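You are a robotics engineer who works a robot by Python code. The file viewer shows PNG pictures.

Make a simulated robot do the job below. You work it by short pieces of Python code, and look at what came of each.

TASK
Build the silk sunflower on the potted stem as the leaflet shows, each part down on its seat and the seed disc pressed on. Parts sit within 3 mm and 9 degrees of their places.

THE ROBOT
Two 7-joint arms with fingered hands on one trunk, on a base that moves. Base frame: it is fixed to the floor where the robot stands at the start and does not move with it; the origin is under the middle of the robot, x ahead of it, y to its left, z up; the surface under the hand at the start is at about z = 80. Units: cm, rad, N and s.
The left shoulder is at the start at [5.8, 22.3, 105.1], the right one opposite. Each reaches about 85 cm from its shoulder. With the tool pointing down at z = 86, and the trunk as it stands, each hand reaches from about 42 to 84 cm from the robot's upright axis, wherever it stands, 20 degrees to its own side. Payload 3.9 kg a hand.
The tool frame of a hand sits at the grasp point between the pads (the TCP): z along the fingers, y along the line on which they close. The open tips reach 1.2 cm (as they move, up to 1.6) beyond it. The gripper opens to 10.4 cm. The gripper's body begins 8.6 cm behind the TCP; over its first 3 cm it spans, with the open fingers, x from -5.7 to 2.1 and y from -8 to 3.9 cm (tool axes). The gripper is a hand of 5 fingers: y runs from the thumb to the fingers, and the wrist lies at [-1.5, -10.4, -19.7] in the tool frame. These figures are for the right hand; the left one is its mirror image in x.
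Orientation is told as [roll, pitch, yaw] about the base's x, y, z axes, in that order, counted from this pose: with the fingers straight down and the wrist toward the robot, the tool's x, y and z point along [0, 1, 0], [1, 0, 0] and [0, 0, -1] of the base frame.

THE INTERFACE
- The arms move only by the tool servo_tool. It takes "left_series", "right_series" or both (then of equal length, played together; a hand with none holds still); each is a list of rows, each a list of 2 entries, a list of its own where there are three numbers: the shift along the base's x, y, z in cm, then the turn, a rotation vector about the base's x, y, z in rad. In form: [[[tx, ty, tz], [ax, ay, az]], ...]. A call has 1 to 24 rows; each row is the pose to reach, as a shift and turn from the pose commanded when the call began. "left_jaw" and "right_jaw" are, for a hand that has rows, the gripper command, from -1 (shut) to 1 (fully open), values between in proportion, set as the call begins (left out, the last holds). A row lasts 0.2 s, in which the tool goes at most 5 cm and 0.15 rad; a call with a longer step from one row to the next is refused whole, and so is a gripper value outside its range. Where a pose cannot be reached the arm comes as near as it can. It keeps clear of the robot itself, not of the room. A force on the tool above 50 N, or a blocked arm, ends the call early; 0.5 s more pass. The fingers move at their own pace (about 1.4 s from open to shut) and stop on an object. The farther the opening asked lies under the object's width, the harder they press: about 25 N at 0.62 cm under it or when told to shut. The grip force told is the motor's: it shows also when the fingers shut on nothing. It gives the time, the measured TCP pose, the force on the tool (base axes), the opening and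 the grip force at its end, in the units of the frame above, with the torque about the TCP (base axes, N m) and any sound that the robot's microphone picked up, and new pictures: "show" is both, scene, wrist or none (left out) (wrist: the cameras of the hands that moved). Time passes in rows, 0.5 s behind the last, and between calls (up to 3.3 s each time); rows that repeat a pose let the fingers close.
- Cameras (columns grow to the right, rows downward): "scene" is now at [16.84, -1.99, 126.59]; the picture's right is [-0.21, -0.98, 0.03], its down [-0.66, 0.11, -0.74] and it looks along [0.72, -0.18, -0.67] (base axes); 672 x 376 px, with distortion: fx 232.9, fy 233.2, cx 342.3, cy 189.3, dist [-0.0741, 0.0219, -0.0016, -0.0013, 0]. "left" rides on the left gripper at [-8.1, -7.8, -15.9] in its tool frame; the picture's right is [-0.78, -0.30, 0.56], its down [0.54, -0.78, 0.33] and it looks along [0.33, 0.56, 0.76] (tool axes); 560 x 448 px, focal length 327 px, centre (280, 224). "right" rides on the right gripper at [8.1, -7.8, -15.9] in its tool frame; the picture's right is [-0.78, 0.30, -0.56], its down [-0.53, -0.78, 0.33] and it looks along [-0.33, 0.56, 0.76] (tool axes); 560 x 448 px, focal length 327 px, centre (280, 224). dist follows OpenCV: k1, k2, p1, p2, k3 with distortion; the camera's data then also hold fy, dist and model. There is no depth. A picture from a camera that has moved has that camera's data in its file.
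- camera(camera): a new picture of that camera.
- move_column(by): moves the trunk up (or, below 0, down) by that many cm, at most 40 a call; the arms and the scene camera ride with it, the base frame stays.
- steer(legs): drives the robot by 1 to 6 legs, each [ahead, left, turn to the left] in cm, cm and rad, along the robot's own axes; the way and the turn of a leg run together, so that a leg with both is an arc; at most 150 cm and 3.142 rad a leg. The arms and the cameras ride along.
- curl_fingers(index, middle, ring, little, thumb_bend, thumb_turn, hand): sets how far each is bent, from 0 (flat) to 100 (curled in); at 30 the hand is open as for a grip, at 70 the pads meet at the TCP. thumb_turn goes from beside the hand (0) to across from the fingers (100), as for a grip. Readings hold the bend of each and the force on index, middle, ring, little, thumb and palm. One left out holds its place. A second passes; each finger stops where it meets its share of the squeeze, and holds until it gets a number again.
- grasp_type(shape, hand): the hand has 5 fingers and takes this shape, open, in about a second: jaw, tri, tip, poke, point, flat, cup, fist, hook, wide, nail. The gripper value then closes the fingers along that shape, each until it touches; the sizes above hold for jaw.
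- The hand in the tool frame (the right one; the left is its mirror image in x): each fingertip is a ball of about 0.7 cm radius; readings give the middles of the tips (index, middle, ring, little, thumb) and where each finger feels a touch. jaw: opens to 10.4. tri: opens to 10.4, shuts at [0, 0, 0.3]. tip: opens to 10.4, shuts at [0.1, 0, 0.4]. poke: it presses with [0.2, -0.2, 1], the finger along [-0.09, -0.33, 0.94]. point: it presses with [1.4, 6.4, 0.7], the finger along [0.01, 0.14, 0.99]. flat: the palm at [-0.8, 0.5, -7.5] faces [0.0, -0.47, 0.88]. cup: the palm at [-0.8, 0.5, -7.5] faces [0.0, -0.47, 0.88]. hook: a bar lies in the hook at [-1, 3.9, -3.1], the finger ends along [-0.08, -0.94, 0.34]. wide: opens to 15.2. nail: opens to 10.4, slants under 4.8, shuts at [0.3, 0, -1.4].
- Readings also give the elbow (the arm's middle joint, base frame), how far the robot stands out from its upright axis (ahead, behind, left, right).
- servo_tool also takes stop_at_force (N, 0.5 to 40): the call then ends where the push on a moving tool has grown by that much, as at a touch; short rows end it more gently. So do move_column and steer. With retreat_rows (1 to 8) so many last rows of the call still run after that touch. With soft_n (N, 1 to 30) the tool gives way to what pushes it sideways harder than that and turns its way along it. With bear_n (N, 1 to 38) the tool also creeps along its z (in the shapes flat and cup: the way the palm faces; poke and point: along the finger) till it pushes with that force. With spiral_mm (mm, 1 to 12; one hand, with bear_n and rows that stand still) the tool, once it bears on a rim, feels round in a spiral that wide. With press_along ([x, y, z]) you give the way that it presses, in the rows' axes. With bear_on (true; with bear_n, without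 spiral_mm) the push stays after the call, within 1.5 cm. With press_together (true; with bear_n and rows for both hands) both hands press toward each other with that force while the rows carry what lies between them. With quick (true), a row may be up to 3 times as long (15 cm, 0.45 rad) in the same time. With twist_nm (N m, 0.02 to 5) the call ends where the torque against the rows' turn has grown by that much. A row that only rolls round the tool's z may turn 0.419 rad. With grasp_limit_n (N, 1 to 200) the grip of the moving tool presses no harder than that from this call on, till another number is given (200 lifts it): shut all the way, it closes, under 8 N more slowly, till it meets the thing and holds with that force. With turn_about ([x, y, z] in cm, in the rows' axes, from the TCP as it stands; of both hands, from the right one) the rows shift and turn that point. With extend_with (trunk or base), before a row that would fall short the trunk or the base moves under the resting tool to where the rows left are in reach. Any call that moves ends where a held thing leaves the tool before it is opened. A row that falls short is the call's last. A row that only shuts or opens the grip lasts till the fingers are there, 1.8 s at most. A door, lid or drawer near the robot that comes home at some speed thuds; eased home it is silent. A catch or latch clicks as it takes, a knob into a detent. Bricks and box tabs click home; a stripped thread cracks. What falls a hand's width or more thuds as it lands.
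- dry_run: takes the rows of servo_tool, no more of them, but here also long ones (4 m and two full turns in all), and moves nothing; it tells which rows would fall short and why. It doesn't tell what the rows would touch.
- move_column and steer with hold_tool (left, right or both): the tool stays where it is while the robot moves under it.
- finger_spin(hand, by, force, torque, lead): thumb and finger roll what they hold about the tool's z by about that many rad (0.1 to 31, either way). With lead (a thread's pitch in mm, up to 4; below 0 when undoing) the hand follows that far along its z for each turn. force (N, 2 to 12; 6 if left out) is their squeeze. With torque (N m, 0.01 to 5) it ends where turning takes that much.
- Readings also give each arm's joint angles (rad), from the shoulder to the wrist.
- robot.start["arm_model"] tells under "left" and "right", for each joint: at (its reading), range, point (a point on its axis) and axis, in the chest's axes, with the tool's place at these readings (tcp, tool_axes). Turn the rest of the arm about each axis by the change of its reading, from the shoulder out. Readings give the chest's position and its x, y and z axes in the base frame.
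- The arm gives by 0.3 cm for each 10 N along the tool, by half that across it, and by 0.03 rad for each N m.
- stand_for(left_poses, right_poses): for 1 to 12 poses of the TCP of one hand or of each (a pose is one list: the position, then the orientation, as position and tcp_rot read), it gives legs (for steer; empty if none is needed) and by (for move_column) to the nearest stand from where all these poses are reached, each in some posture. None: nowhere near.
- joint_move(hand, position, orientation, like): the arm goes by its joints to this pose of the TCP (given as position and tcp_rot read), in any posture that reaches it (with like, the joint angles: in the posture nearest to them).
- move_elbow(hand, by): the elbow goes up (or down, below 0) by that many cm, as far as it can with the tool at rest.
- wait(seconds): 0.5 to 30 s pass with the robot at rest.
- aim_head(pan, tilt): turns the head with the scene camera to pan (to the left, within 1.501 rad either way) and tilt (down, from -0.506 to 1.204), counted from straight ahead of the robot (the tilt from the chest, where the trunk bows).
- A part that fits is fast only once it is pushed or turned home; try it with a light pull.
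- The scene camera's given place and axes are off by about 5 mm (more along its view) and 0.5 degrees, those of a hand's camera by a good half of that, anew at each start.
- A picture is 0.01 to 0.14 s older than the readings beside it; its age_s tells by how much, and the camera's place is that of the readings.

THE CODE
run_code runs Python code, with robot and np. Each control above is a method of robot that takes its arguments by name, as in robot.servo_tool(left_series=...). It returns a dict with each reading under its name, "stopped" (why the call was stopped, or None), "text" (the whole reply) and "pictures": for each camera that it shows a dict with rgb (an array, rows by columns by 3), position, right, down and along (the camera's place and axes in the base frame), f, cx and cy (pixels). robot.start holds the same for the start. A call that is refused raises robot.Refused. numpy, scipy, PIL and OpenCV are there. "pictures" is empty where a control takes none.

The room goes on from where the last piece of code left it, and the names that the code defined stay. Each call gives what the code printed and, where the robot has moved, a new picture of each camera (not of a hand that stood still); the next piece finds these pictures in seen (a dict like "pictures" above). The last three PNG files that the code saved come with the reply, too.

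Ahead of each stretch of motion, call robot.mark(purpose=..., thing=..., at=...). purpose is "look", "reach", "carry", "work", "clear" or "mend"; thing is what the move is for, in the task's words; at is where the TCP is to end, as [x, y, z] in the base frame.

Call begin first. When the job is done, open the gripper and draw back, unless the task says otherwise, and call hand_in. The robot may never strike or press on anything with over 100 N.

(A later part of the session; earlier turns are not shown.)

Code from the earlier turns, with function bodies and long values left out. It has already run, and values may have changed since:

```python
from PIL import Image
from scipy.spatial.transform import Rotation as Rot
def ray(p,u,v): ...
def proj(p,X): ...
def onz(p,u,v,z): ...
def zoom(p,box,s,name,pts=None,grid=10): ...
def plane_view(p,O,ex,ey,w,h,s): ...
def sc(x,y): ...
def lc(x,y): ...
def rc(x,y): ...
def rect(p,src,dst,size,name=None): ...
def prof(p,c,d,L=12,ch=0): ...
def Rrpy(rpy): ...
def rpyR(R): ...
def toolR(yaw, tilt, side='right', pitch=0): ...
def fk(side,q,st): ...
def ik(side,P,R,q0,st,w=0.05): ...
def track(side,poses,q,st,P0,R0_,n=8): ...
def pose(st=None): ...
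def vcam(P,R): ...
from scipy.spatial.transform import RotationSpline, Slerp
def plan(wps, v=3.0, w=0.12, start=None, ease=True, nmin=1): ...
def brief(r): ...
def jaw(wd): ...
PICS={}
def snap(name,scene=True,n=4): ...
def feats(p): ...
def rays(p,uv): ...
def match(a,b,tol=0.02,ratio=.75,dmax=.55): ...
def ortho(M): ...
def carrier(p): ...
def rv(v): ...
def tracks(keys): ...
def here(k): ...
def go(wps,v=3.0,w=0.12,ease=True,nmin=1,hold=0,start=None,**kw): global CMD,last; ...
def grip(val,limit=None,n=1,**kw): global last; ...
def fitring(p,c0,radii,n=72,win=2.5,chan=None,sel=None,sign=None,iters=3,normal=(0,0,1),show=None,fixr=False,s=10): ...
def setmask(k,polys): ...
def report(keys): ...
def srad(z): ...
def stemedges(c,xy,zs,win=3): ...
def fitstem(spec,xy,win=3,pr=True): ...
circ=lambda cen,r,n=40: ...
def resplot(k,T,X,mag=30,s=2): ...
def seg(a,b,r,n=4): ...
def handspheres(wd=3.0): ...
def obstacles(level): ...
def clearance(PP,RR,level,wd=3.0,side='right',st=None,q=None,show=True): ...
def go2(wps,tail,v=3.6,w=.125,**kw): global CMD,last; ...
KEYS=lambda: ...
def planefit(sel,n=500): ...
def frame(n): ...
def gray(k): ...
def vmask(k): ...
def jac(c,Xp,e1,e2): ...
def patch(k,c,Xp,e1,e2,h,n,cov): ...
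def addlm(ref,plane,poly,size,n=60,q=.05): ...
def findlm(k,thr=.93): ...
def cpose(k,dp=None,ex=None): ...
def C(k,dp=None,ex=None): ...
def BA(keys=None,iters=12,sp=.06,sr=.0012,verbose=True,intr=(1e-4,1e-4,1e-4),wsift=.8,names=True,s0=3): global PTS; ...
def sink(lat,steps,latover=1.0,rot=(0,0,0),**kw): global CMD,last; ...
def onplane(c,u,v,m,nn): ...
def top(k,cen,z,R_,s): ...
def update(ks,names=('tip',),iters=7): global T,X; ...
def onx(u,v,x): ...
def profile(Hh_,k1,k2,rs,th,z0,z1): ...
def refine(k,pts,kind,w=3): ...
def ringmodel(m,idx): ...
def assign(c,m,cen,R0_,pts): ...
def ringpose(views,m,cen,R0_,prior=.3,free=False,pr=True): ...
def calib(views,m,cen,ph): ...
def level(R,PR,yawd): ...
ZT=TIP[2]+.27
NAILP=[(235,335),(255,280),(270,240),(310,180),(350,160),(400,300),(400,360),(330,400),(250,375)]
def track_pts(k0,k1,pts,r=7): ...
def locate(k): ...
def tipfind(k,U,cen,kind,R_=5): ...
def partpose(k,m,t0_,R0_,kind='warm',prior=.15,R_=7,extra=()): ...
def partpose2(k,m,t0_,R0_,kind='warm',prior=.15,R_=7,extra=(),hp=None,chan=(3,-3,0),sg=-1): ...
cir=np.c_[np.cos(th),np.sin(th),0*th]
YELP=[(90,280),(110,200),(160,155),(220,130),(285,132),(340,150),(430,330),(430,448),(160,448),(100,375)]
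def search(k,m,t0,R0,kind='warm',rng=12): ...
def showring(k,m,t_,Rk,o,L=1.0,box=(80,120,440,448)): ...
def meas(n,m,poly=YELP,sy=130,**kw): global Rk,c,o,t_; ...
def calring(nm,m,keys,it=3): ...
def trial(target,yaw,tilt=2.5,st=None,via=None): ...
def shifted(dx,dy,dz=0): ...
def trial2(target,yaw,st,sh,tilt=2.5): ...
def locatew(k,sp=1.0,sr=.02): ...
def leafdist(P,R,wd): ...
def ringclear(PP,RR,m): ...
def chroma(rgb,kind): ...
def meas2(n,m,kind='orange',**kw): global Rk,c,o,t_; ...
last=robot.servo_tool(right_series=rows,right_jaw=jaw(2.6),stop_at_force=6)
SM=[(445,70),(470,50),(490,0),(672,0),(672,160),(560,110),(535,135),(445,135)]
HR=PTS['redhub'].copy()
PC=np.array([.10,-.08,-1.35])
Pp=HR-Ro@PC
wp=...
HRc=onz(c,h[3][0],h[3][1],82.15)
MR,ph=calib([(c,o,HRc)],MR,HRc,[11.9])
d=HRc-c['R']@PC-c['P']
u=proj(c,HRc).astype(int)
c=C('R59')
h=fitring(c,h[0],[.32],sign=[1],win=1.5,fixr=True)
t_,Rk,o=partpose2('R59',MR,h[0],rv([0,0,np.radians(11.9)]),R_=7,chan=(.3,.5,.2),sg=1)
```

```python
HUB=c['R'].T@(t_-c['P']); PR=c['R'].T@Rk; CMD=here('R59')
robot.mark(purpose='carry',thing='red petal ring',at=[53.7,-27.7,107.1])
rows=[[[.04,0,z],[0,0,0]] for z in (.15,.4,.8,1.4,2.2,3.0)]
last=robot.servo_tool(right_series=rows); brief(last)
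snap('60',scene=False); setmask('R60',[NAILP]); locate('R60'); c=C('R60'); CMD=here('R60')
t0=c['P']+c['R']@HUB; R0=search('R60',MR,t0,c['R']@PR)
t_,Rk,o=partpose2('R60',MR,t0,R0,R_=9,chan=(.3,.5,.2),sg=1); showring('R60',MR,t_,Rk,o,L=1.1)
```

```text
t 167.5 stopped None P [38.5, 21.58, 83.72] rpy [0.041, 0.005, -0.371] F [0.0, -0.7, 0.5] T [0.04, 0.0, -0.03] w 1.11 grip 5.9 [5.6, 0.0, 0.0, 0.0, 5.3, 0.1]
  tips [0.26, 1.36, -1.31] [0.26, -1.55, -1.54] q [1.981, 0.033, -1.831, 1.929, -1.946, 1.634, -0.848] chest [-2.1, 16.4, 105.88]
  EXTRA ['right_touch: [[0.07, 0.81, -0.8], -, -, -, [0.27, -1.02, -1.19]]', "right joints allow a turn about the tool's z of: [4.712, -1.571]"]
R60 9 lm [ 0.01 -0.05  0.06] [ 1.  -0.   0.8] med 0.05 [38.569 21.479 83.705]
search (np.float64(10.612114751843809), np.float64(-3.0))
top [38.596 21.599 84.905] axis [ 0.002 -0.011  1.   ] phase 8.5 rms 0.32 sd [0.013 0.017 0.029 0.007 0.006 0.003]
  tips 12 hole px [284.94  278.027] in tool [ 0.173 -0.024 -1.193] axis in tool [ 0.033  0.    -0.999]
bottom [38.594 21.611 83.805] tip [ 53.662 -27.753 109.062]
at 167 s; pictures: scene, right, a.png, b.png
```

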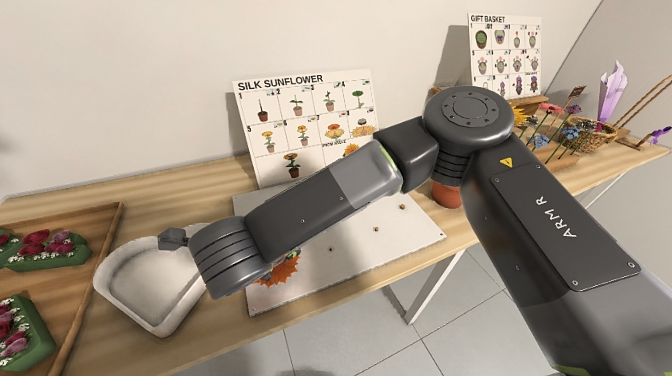

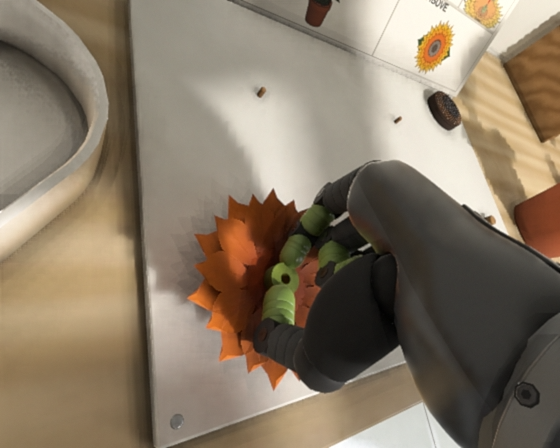

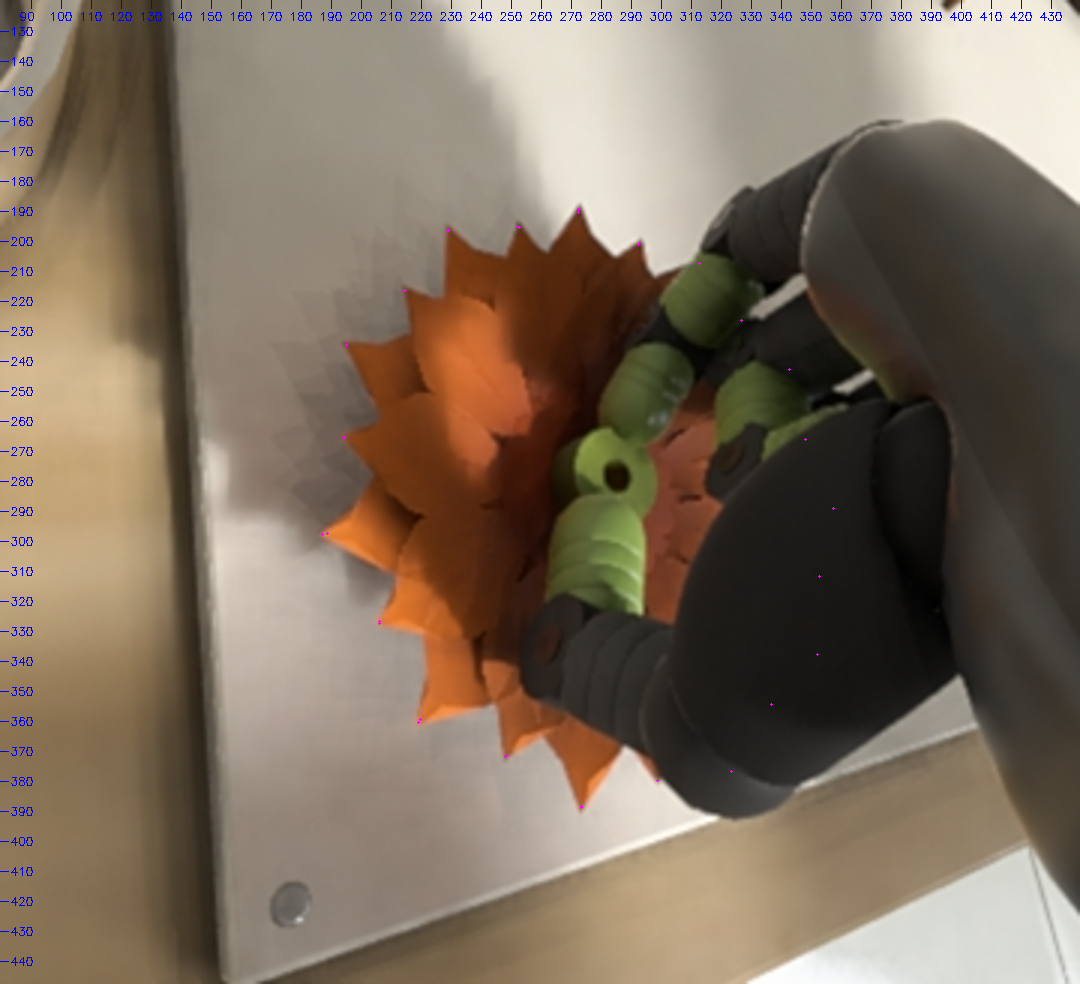

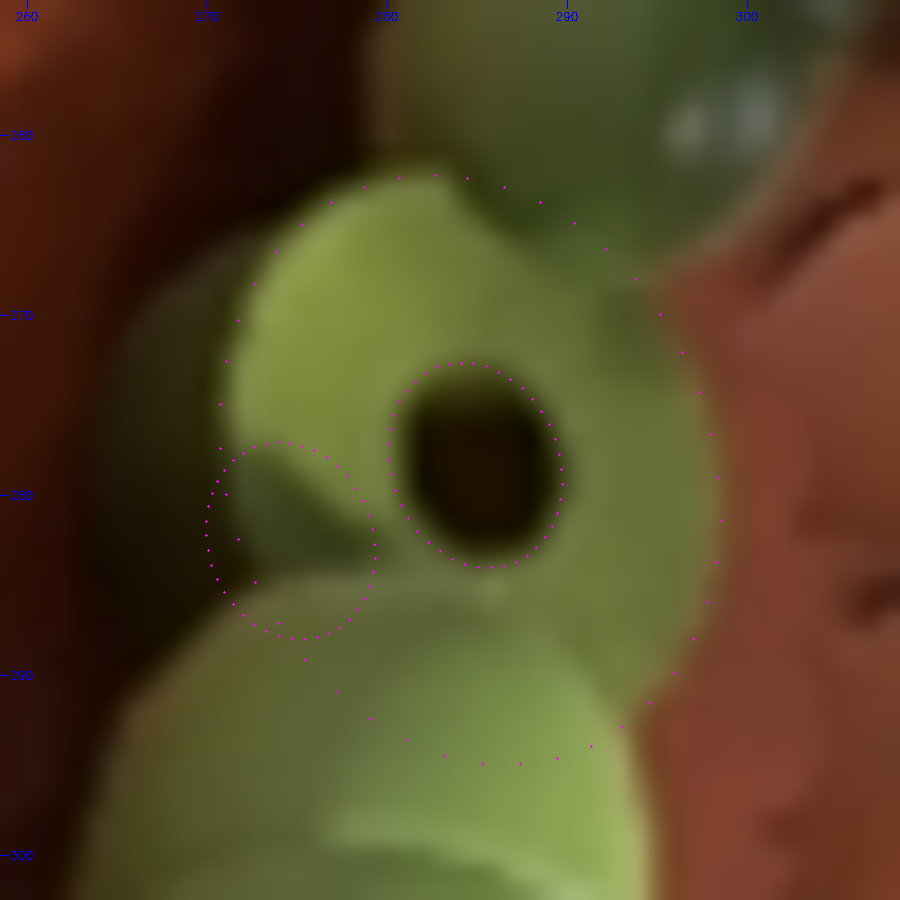

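```python
HUB=c['R'].T@(t_-c['P']); PR=c['R'].T@Rk; tipxy=np.array([53.672,-27.76])
Rt=level(CMD[1],PR,20-8.5); print('rpy',np.degrees(rpyR(Rt)), np.degrees(np.arctan2((Rt@PR)[1,0],(Rt@PR)[0,0])))
Ph=np.r_[tipxy,ZT+.9+1.1]-Rt@HUB; print('hover',Ph)
sl=Slerp([0,1],Rot.from_matrix([CMD[1],Rt]))
wp=[(CMD[0]+[.6,-1.5,7],sl(.15).as_matrix()),(np.array([43.5,7,104.0]),sl(.5).as_matrix()),(np.array([50,-13,112.8]),sl(.85).as_matrix()),(Ph+[0,0,2.4],Rt)]
rows,PP,RR=plan(wp,3.9,.125,start=CMD); print(len(rows))
q=clearance(PP,RR,4,wd=1.8); O=obstacles(4)
rc=np.array(ringclear(PP,RR,MR)); print(rc)
r=robot.dry_run(right_series=rows+[[(np.array(rows[-1][0])-[0,0,6]).tolist(),rows[-1][1]]]); print(r['text'])
assert 'every row is in reach' in r['text'] and rc.min()>2.5 and len(rows)<=21
go2(wp,[1.0,.8,.6],v=3.9,w=.125)
meas2('61',MR)
```

```text
rpy [ 1.906 -0.019 -9.648] 19.989588379542763
hover [ 53.674 -27.895 110.128]
20
[38.7 21.2 85.9] [  2.   0. -21.] hand 33.6 arm 13.5 ik 0.0 [ 2.01  0.06 -1.8   1.94 -1.92  1.64 -0.89] el [ 33.  -6. 114.]
[38.9 20.7 88.4] [  2.   0. -20.] hand 32.9 arm 13.5 ik 0.0 [ 2.06  0.1  -1.76  1.95 -1.88  1.65 -0.94] el [ 33.  -7. 115.]
[39.2 19.9 90.9] [  2.   0. -19.] hand 32.2 arm 13.6 ik 0.0 [ 2.1   0.14 -1.72  1.96 -1.84  1.66 -0.99] el [ 32.  -8. 117.]
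[39.6 18.7 93.3] [  2.   0. -19.] hand 31.1 arm 13.4 ik 0.0 [ 2.13  0.19 -1.69  1.96 -1.8   1.67 -1.05] el [ 32. -10. 118.]
[40.3 16.8 95.9] [  2.   0. -18.] hand 29.6 arm 13.3 ik 0.0 [ 2.17  0.26 -1.65  1.97 -1.77  1.67 -1.14] el [ 31. -12. 119.]
[41.1 14.3 98.5] [  2.   0. -17.] hand 27.8 arm 13.4 ik 0.0 [ 2.21  0.35 -1.63  1.98 -1.74  1.68 -1.23] el [ 30. -15. 120.]
[ 42.1  11.4 100.9] [  2.   0. -17.] hand 24.6 arm 13.5 ik 0.0 [ 2.24  0.44 -1.6   1.98 -1.72  1.68 -1.34] el [ 28. -18. 120.]
[ 43.1   8.4 103.1] [  2.   0. -16.] hand 21.3 arm 14.1 ik 0.0 [ 2.26  0.53 -1.58  1.96 -1.7   1.67 -1.46] el [ 27. -21. 120.]
[ 44.    5.4 105.1] [  2.   0. -15.] hand 18.3 arm 14.7 ik 0.0 [ 2.28  0.61 -1.57  1.94 -1.68  1.67 -1.58] el [ 26. -23. 120.]
[ 45.1   2.2 107.1] [  2.   0. -14.] hand 15.3 arm 15.6 ik 0.0 [ 2.3   0.68 -1.56  1.89 -1.67  1.67 -1.71] el [ 24. -25. 120.]
[ 46.3  -1.1 109.1] [  2.   0. -14.] hand 12.7 arm 16.6 ik 0.0 [ 2.32  0.75 -1.55  1.83 -1.66  1.67 -1.85] el [ 23. -27. 119.]
[ 47.4  -4.5 110.8] [  2.   0. -13.] hand 10.6 arm 17.4 ik 0.0 [ 2.33  0.8  -1.54  1.76 -1.66  1.67 -1.98] el [ 22. -28. 119.]
[ 48.5  -8.  112. ] [  2.   0. -12.] hand 9.2 arm 17.6 ik 0.0 [ 2.34  0.85 -1.53  1.69 -1.66  1.66 -2.11] el [ 21. -29. 119.]
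[ 49.5 -11.3 112.7] [  2.   0. -12.] hand 7.1 arm 17.2 ik 0.0 [ 2.34  0.89 -1.53  1.62 -1.66  1.64 -2.23] el [ 20. -30. 118.]
[ 50.4 -14.5 112.8] [  2.   0. -11.] hand 4.6 arm 16.7 ik 0.0 [ 2.33  0.93 -1.54  1.56 -1.67  1.62 -2.34] el [ 19. -31. 117.]
[ 51.2 -17.6 112.8] [  2.   0. -11.] hand 3.3 arm 16.1 ik 0.0 [ 2.32  0.96 -1.54  1.49 -1.67  1.6  -2.44] el [ 19. -32. 117.]
[ 52.  -20.6 112.8] [  2.   0. -10.] hand 3.2 arm 15.6 ik 0.0 [ 2.31  0.98 -1.54  1.42 -1.68  1.58 -2.53] el [ 18. -32. 116.]
[ 52.6 -23.3 112.7] [  2.  -0. -10.] hand 4.1 arm 15.3 ik 0.0 [ 2.31  1.   -1.54  1.35 -1.68  1.56 -2.62] el [ 18. -32. 116.]
[ 53.2 -25.8 112.6] [  2.  -0. -10.] hand 2.5 arm 15.0 ik 0.0 [ 2.3   1.   -1.54  1.28 -1.67  1.54 -2.71] el [ 18. -32. 116.]
[ 53.7 -27.9 112.5] [  2.  -0. -10.] hand 2.1 arm 14.7 ik 0.0 [ 2.29  1.   -1.54  1.21 -1.67  1.53 -2.78] el [ 18. -32. 116.]
[35.8 34.9 33.8 32.5 30.6 28.4 26.  23.1 19.7 16.3 13.  10.   7.5  6.   5.   4.4  4.4  3.9  3.2  3. ]
every row is in reach
right fingertips at the last pose, as now bent (base frame): [[55.0, -27.8, 107.7], [53.3, -28.9, 112.3], [52.7, -30.4, 112.8], [52.5, -31.6, 113.4], [52.2, -27.3, 107.9]]
t 173.3 stopped None P [53.7, -27.67, 109.86] rpy [0.027, -0.002, -0.168] F [0.0, -0.6, -0.2] T [0.02, 0.04, 0.01] w 1.13 grip 6.2 [5.2, 0.1, 0.0, 0.1, 5.0, 0.0]
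  tips [0.26, 1.36, -1.31] [0.26, -1.55, -1.54] q [2.234, 1.047, -1.515, 1.295, -1.698, 1.503, -2.735] chest [-2.21, 16.08, 105.99]
  EXTRA ['right_touch: [[0.05, 0.84, -0.88], -, -, -, [0.36, -0.91, -1.12]]', "right joints allow a turn about the tool's z of: [1.745, -0.175]"]
  cmd [ 53.674 -27.895 110.128] [ 0.033 -0.    -0.168]
R61 59 lm [-0.   -0.04  0.03] [-0.3  0.1 -0. ] med 0.03 [ 53.767 -27.833 109.931]
S61 77 lm [ 0.02 -0.02 -0.01] [ 0.2 -0.  -0. ] med 0.06 [ 12.543  14.142 126.85 ]
search (np.float64(7.961076800942427), np.float64(-1.5))
top [ 53.701 -27.573 111.265] axis [-0.014 -0.008  1.   ] phase 19.1 rms 0.46 sd [0.015 0.018 0.034 0.008 0.007 0.003]
  tips 11 hole px [284.466 278.087] in tool [ 0.283 -0.107 -1.327] axis in tool [ 0.018 -0.011 -1.   ]
bottom [ 53.716 -27.564 110.165] tip [ 53.662 -27.753 109.062]
at 173 s; pictures: scene, right, a.png, b.png, c.png
```

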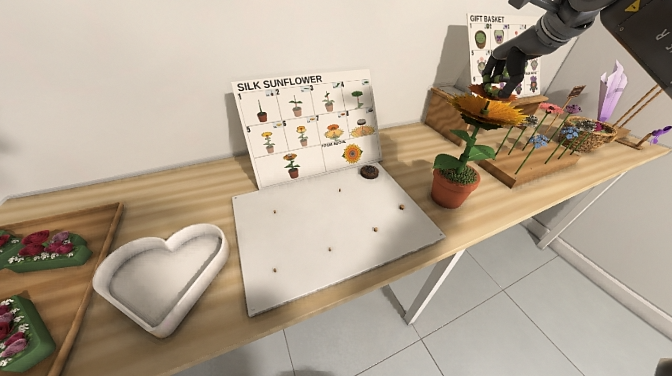

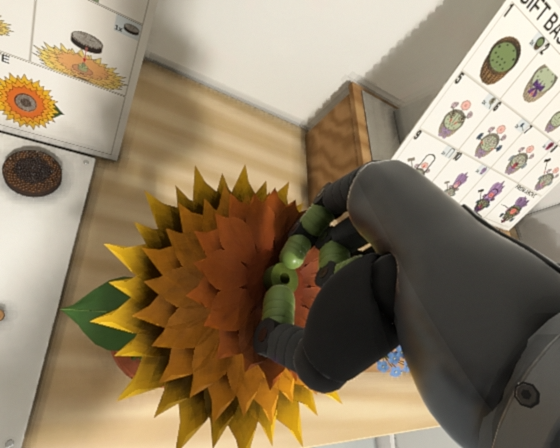

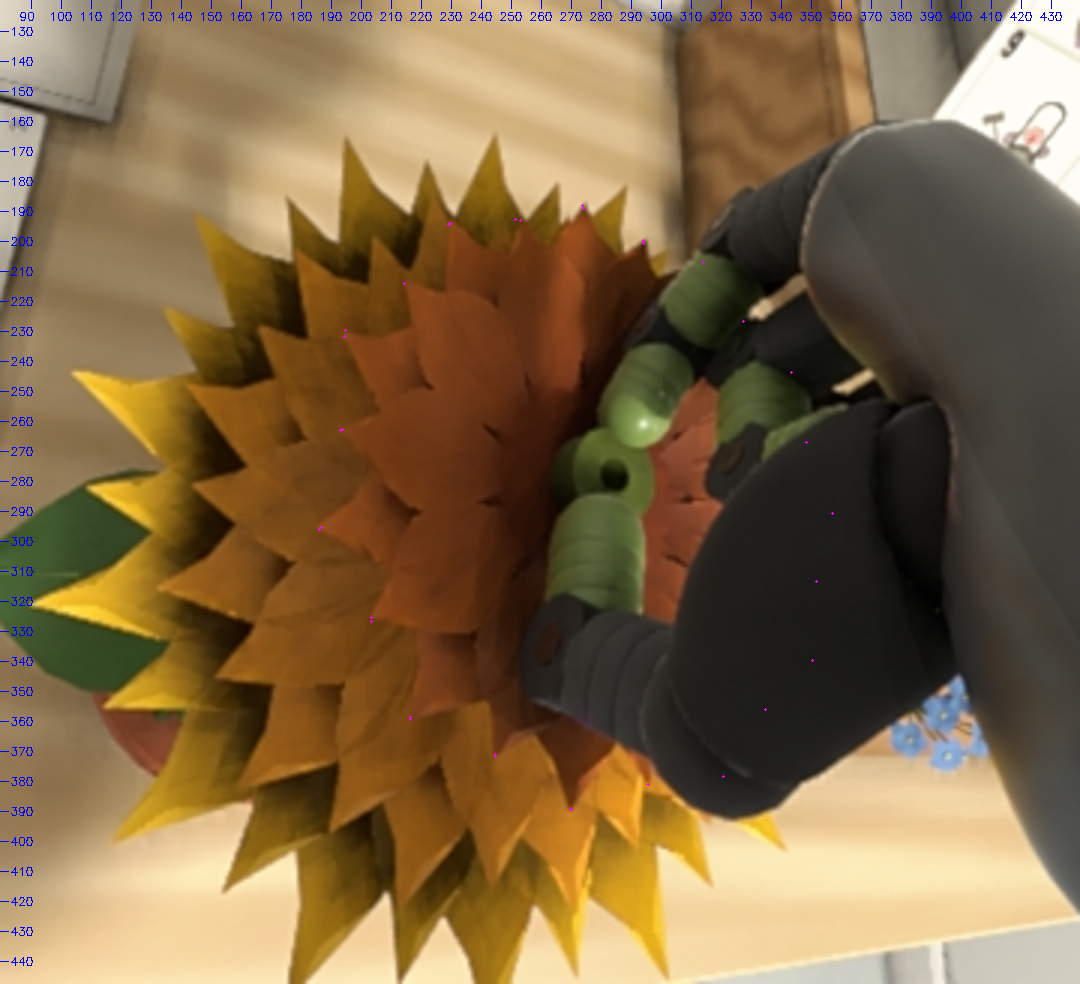

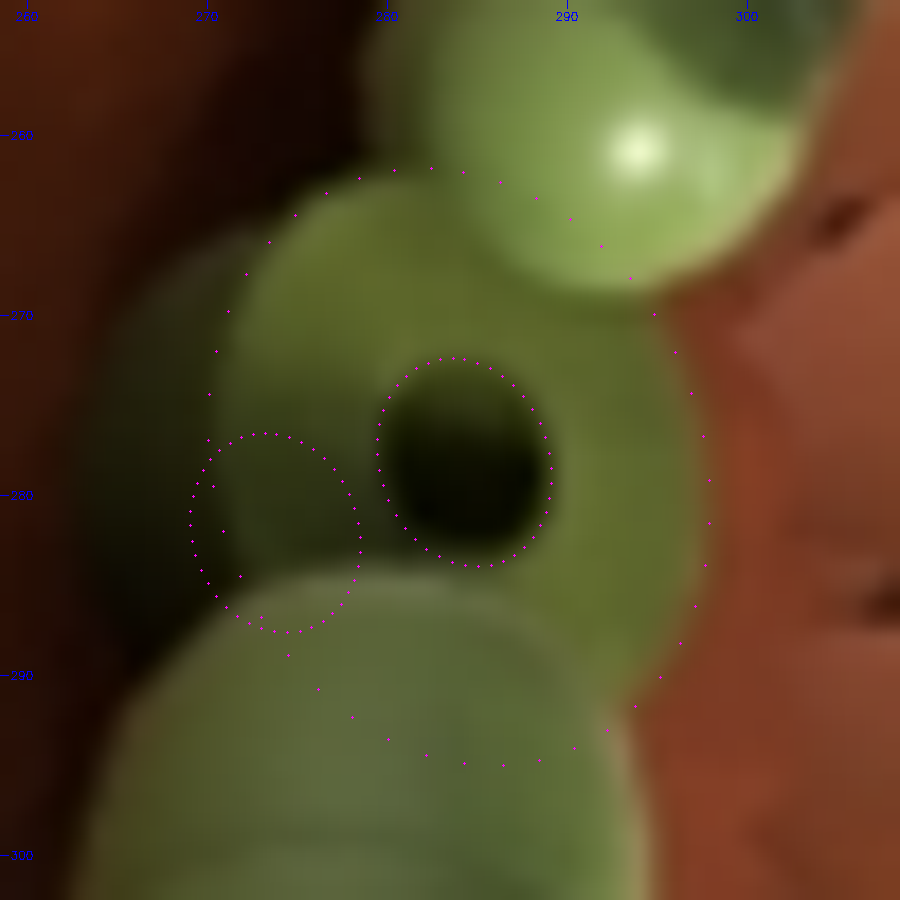

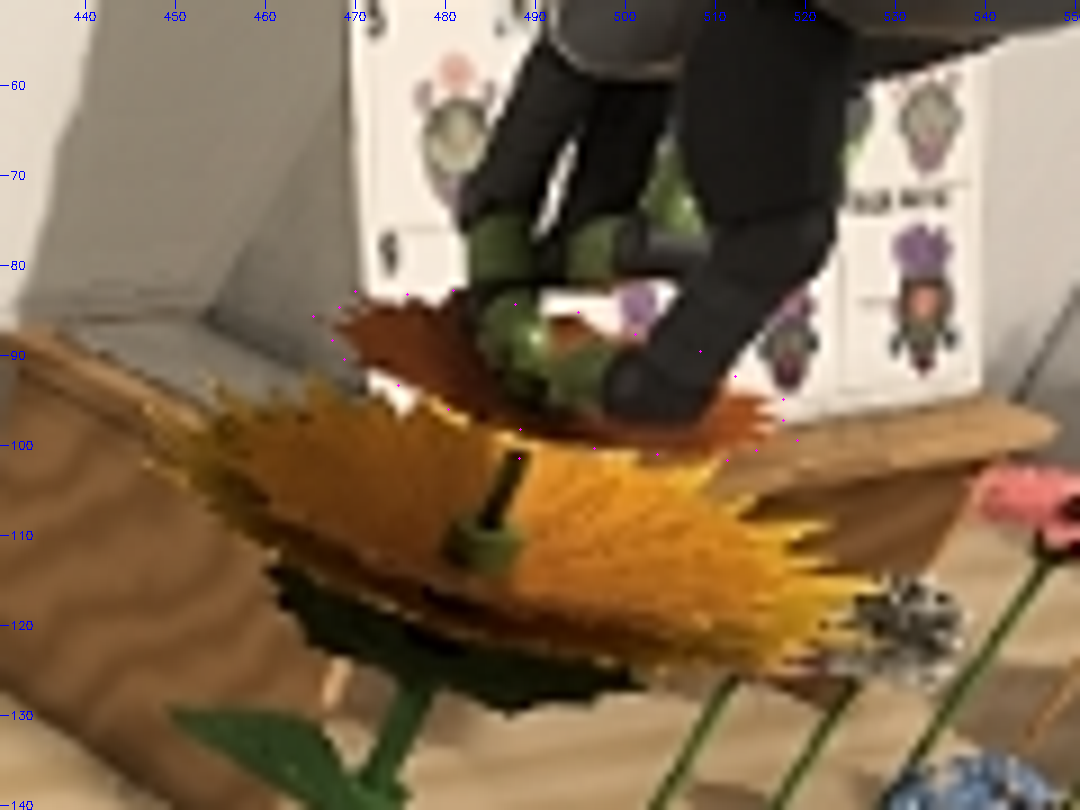

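```python
def hubtop(k,zt,guess):
    c=C(k); h=fitring(c,c['P']+c['R']@guess,[.32],sign=[1],win=3,fixr=True); h=fitring(c,h[0],[.32],sign=[1],win=1.5,fixr=True)
    r_=ray(c,*h[3]); o_=c['R'].T@(c['position']-c['P']); d_=c['R'].T@r_; Ht=o_+d_*(zt-o_[2])/d_[2]
    return c['P']+c['R']@Ht,Ht,h[3]
top,HUB,hp=hubtop('R61',-1.19,HUB); PR=c['R'].T@Rk; bot=top-1.1*Rk[:,2]; print(top,HUB,hp,bot)
d=np.r_[tipxy,ZT+.25]-bot; dz=-d[2]; print(d)
sink(d[:2],[dz*.35,dz*.3,dz*.2,dz*.15],latover=dz*.65,rot=(-.005,.01,.012),stop_at_force=2.2)
snap('62'); setmask('R62',[YELP,NAILP]); setmask('S62',[SM]); locate('R62'); c=C('R62')
top,HUB,hp=hubtop('R62',-1.19,HUB); Rk=c['R']@PR; bot=top-1.1*Rk[:,2]; print(top,HUB,hp,bot,Rk[:,2])
showring('R62',MR,top,Rk,np.zeros((0,2)),L=1.1)
```

```text
[ 53.769 -27.66  111.126] [ 0.205 -0.026 -1.19 ] [284.464 278.085] [ 53.784 -27.651 110.026]
[-0.112 -0.109 -0.45 ]
t 174.3 stopped None P [53.59, -27.96, 109.54] rpy [0.028, 0.008, -0.159] F [0.5, 1.1, 0.4] T [-0.01, -0.03, 0.01] w 1.13 grip 6.5 [5.2, 0.0, 0.1, 0.1, 5.0, 0.1]
  tips [0.26, 1.36, -1.31] [0.26, -1.55, -1.54] q [2.229, 1.051, -1.515, 1.293, -1.689, 1.504, -2.747] chest [-2.21, 16.08, 105.99]
  EXTRA ['right_touch: [[0.02, 0.78, -0.93], -, -, -, [0.25, -0.85, -1.2]]', "right joints allow a turn about the tool's z of: [1.92, -0.175]"]
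  moved [-0.11 -0.29 -0.32] asked [-0.1119069563954298, -0.10944307781313611, -0.450091128786525]
R62 53 lm [0.04 0.04 0.01] [ 0.4 -0.1  0.3] med 0.02 [ 53.644 -27.955 109.562]
[ 53.65  -27.785 110.758] [ 0.204 -0.031 -1.19 ] [284.457 278.175] [ 53.655 -27.773 109.658] [-0.004 -0.01   1.   ]
bottom [ 53.655 -27.773 109.658] tip [ 53.662 -27.753 109.062]
at 174 s; pictures: scene, right, a.png, b.png, c.png
```

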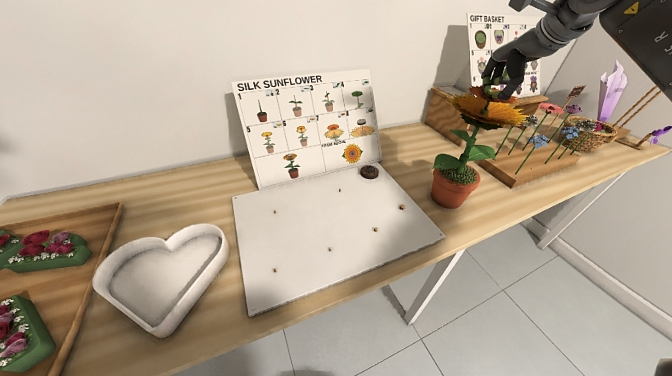

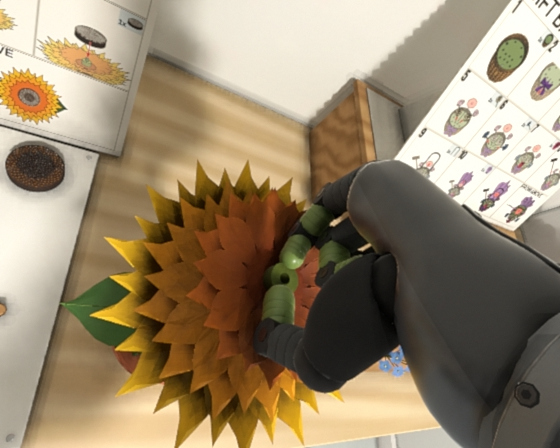

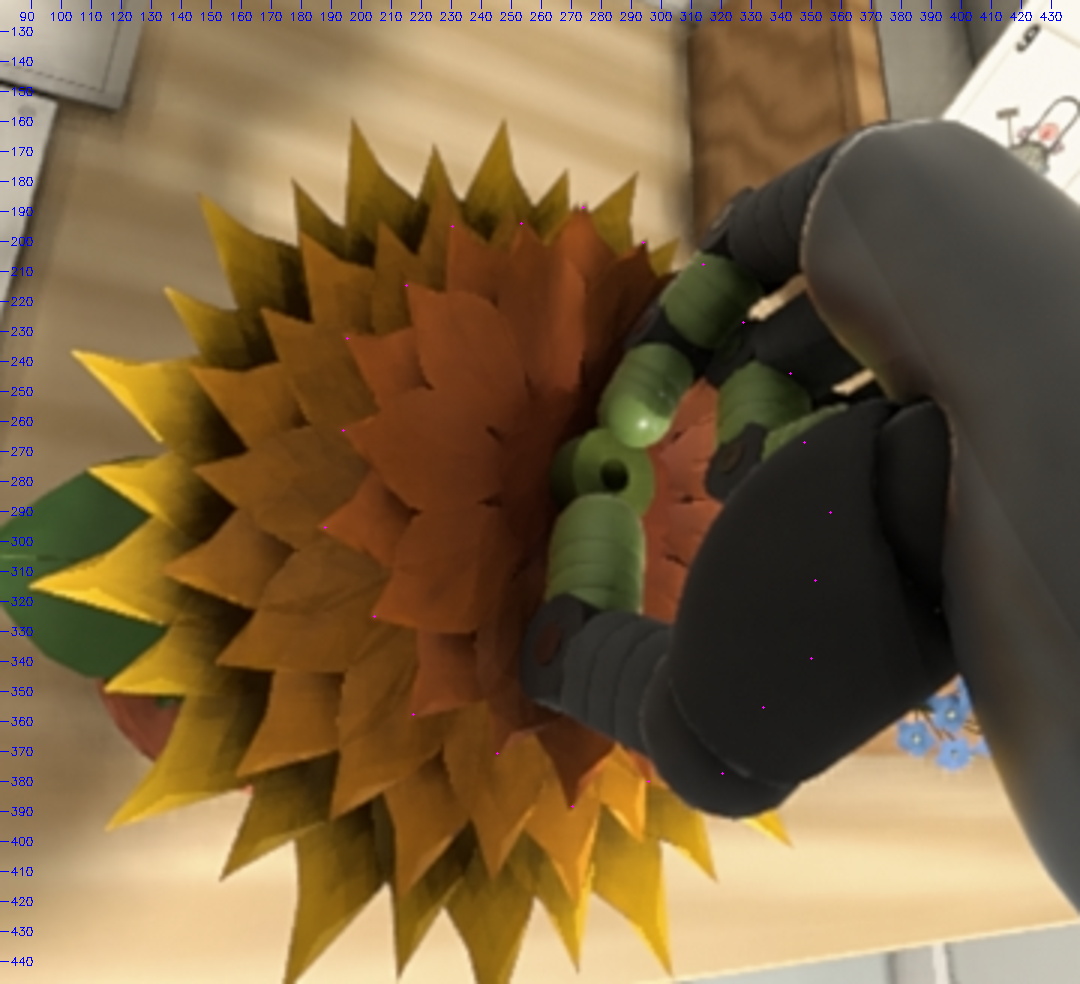

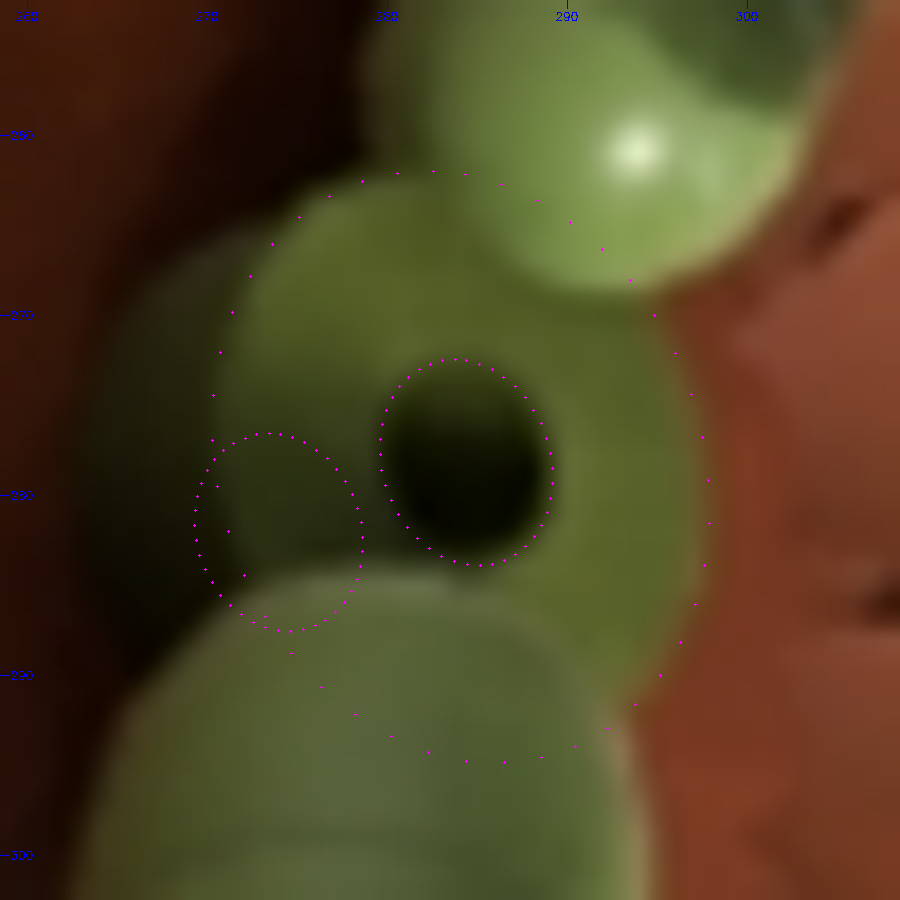

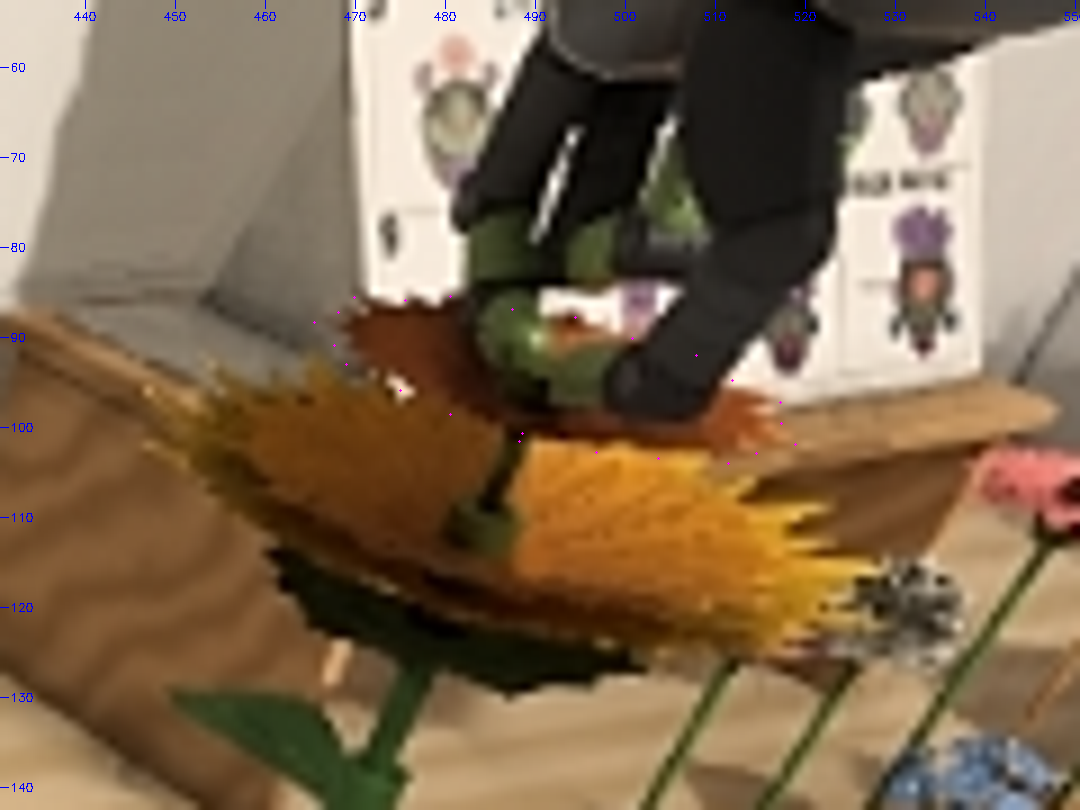

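```python
sink([.015,.01],[.2,.2,.2,.25,.3,.35,.3,.25,.2,.15,.15,.15,.15],latover=.3,stop_at_force=2.8)
snap('63'); setmask('R63',[YELP,NAILP]); setmask('S63',[SM]); locate('R63'); locate('S63'); c=C('R63')
top=c['P']+c['R']@HUB; Rk=c['R']@PR; print(top)
showring('R63',MR,top,Rk,np.zeros((0,2)),L=1.1)
```

```text
t 177.4 stopped stopped in row 13 (right hand): the force on the tool changed by as much as was asked; the commanded pose now lies on the row's line, as far along as the tool got P [53.61, -27.75, 107.04] rpy [0.03, 0.008, -0.159] F [0.5, -1.6, 1.3] T [0.03, 0.01, -0.02] w 1.12 grip 5.6 [6.7, 0.0, 0.0, 0.0, 5.6, 0.0]
  tips [0.26, 1.36, -1.31] [0.28, -1.52, -1.46] q [2.183, 1.087, -1.518, 1.353, -1.702, 1.459, -2.719] chest [-2.21, 16.08, 105.99]
  EXTRA ['right_touch: [[-0.07, 0.75, -0.91], -, -, -, [0.33, -1.07, -1.17]]', "right joints allow a turn about the tool's z of: [1.92, -0.175]", "stopped in row 13 (right hand): the force on the tool changed by as much as was asked; the commanded pose now lies on the row's line, as far along as the tool got"]
  moved [ 0.02  0.21 -2.5 ] asked [0.015, 0.01, -2.8499999999999996]
R63 53 lm [ 0.04 -0.08 -0.  ] [-1.2  0.1  0. ] med 0.02 [ 53.699 -27.897 107.074]
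S63 80 lm [ 0.02 -0.02  0.  ] [-0.1  0.2  0.2] med 0.06 [ 12.54   14.141 126.865]
[ 53.705 -27.726 108.269]
bottom [ 53.71  -27.715 107.169] tip [ 53.662 -27.753 109.062]
at 177 s; pictures: scene, right, a.png, b.png, c.png
```

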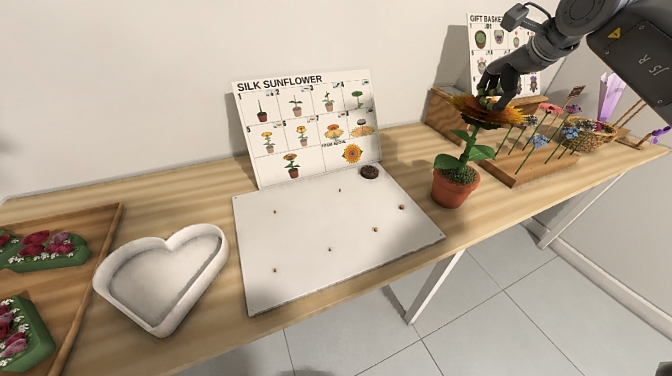

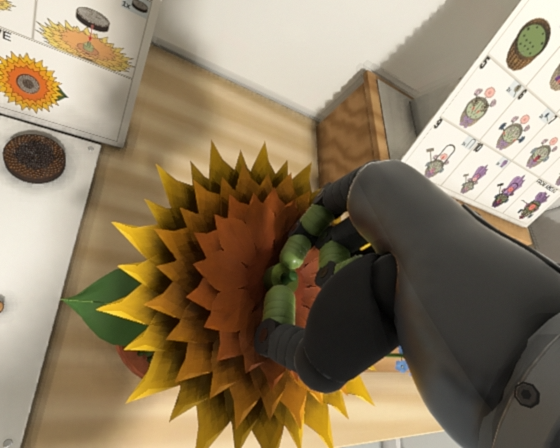

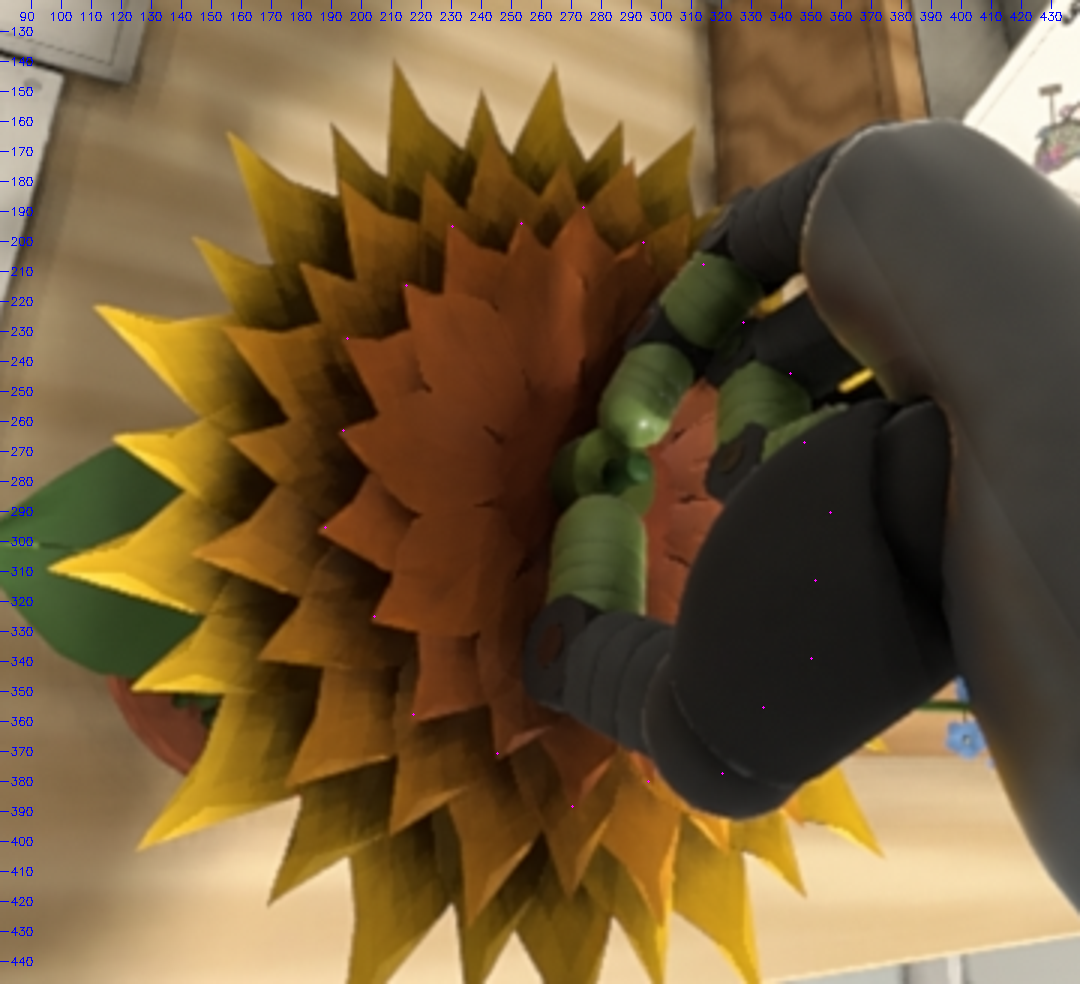

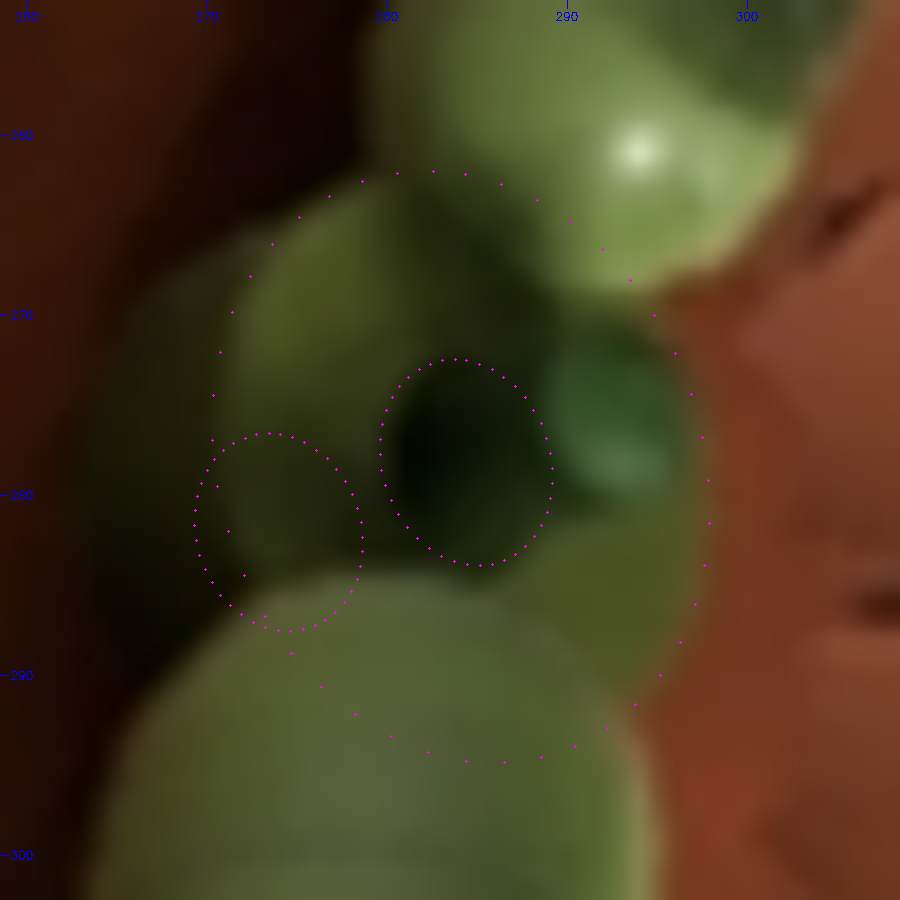

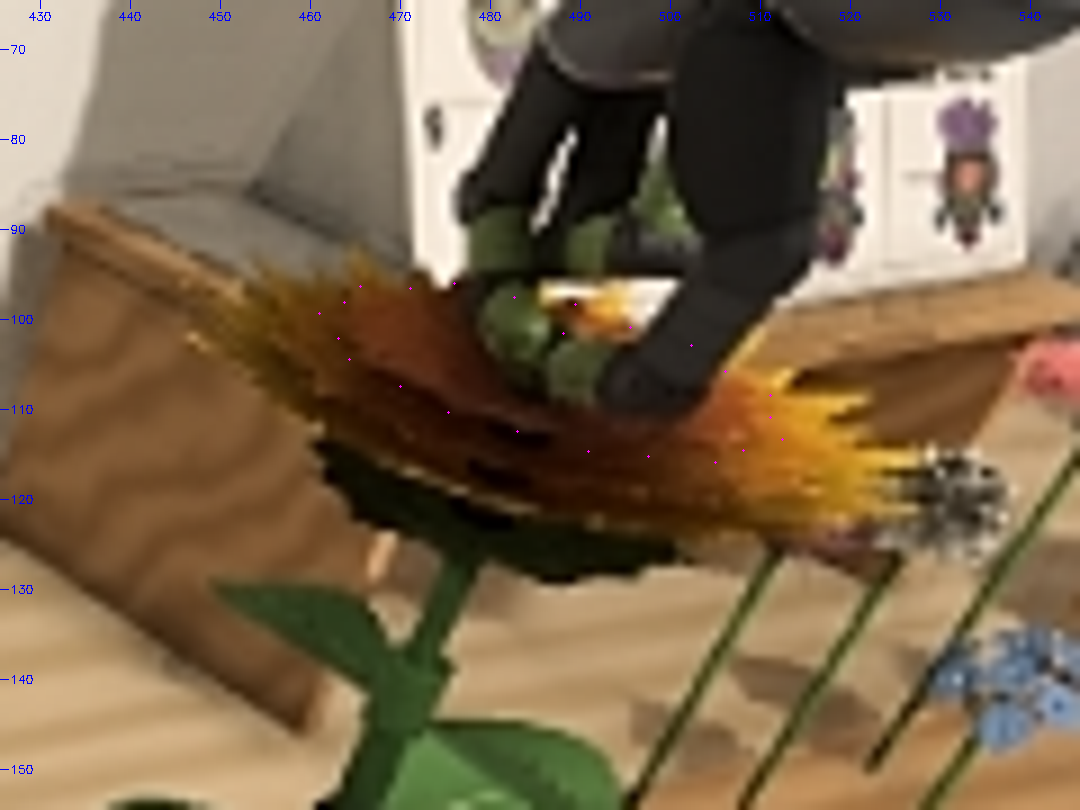

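```python
CMD=here('R63')
robot.mark(purpose='clear',thing='red petal ring',at=[53.7,-28,110.8])
rows=[[[0,-.03,z],[0,0,0]] for z in (.03,.1,.2,.3)]+[[[0,-.05,z],[0,0,0]] for z in (.7,1.5,2.7,3.7)]
last=robot.servo_tool(right_series=rows,right_jaw=jaw(2.6),stop_at_force=6); brief(last)
snap('64'); setmask('R64',[YELP,NAILP]); setmask('S64',[SM])
locate('R64'); locate('S64'); CMD=here('R64')
c=C('R64'); t_=np.r_[53.66,-27.755,108.27]
showring('R64',MR,t_,rv([0,0,np.radians(20.5)]),np.zeros((0,2)),L=1.1,box=(60,140,420,448))
```

```text
t 180.8 stopped None P [53.44, -28.0, 110.74] rpy [0.03, 0.008, -0.159] F [0.5, -0.2, 0.3] T [-0.02, -0.01, 0.01] w 2.6 grip 0.0 [0.0, 0.1, 0.0, 0.0, 0.0, 0.1]
  tips [0.31, 2.05, -1.44] [0.21, -2.07, -1.49] q [2.238, 1.031, -1.492, 1.26, -1.695, 1.531, -2.765] chest [-2.21, 16.09, 105.99]
  EXTRA ["right joints allow a turn about the tool's z of: [1.745, -0.175]"]
R64 57 lm [ 0.03 -0.01  0.02] [ 0.1  0.3 -0.3] med 0.03 [ 53.6   -28.022 110.774]
S64 77 lm [ 0.02 -0.02 -0.02] [ 0.3 -0.  -0.1] med 0.07 [ 12.544  14.153 126.853]
bottom [ 53.66  -27.755 107.17 ] tip [ 53.662 -27.753 109.062]
at 181 s; pictures: scene, right, a.png, b.png, c.png
```

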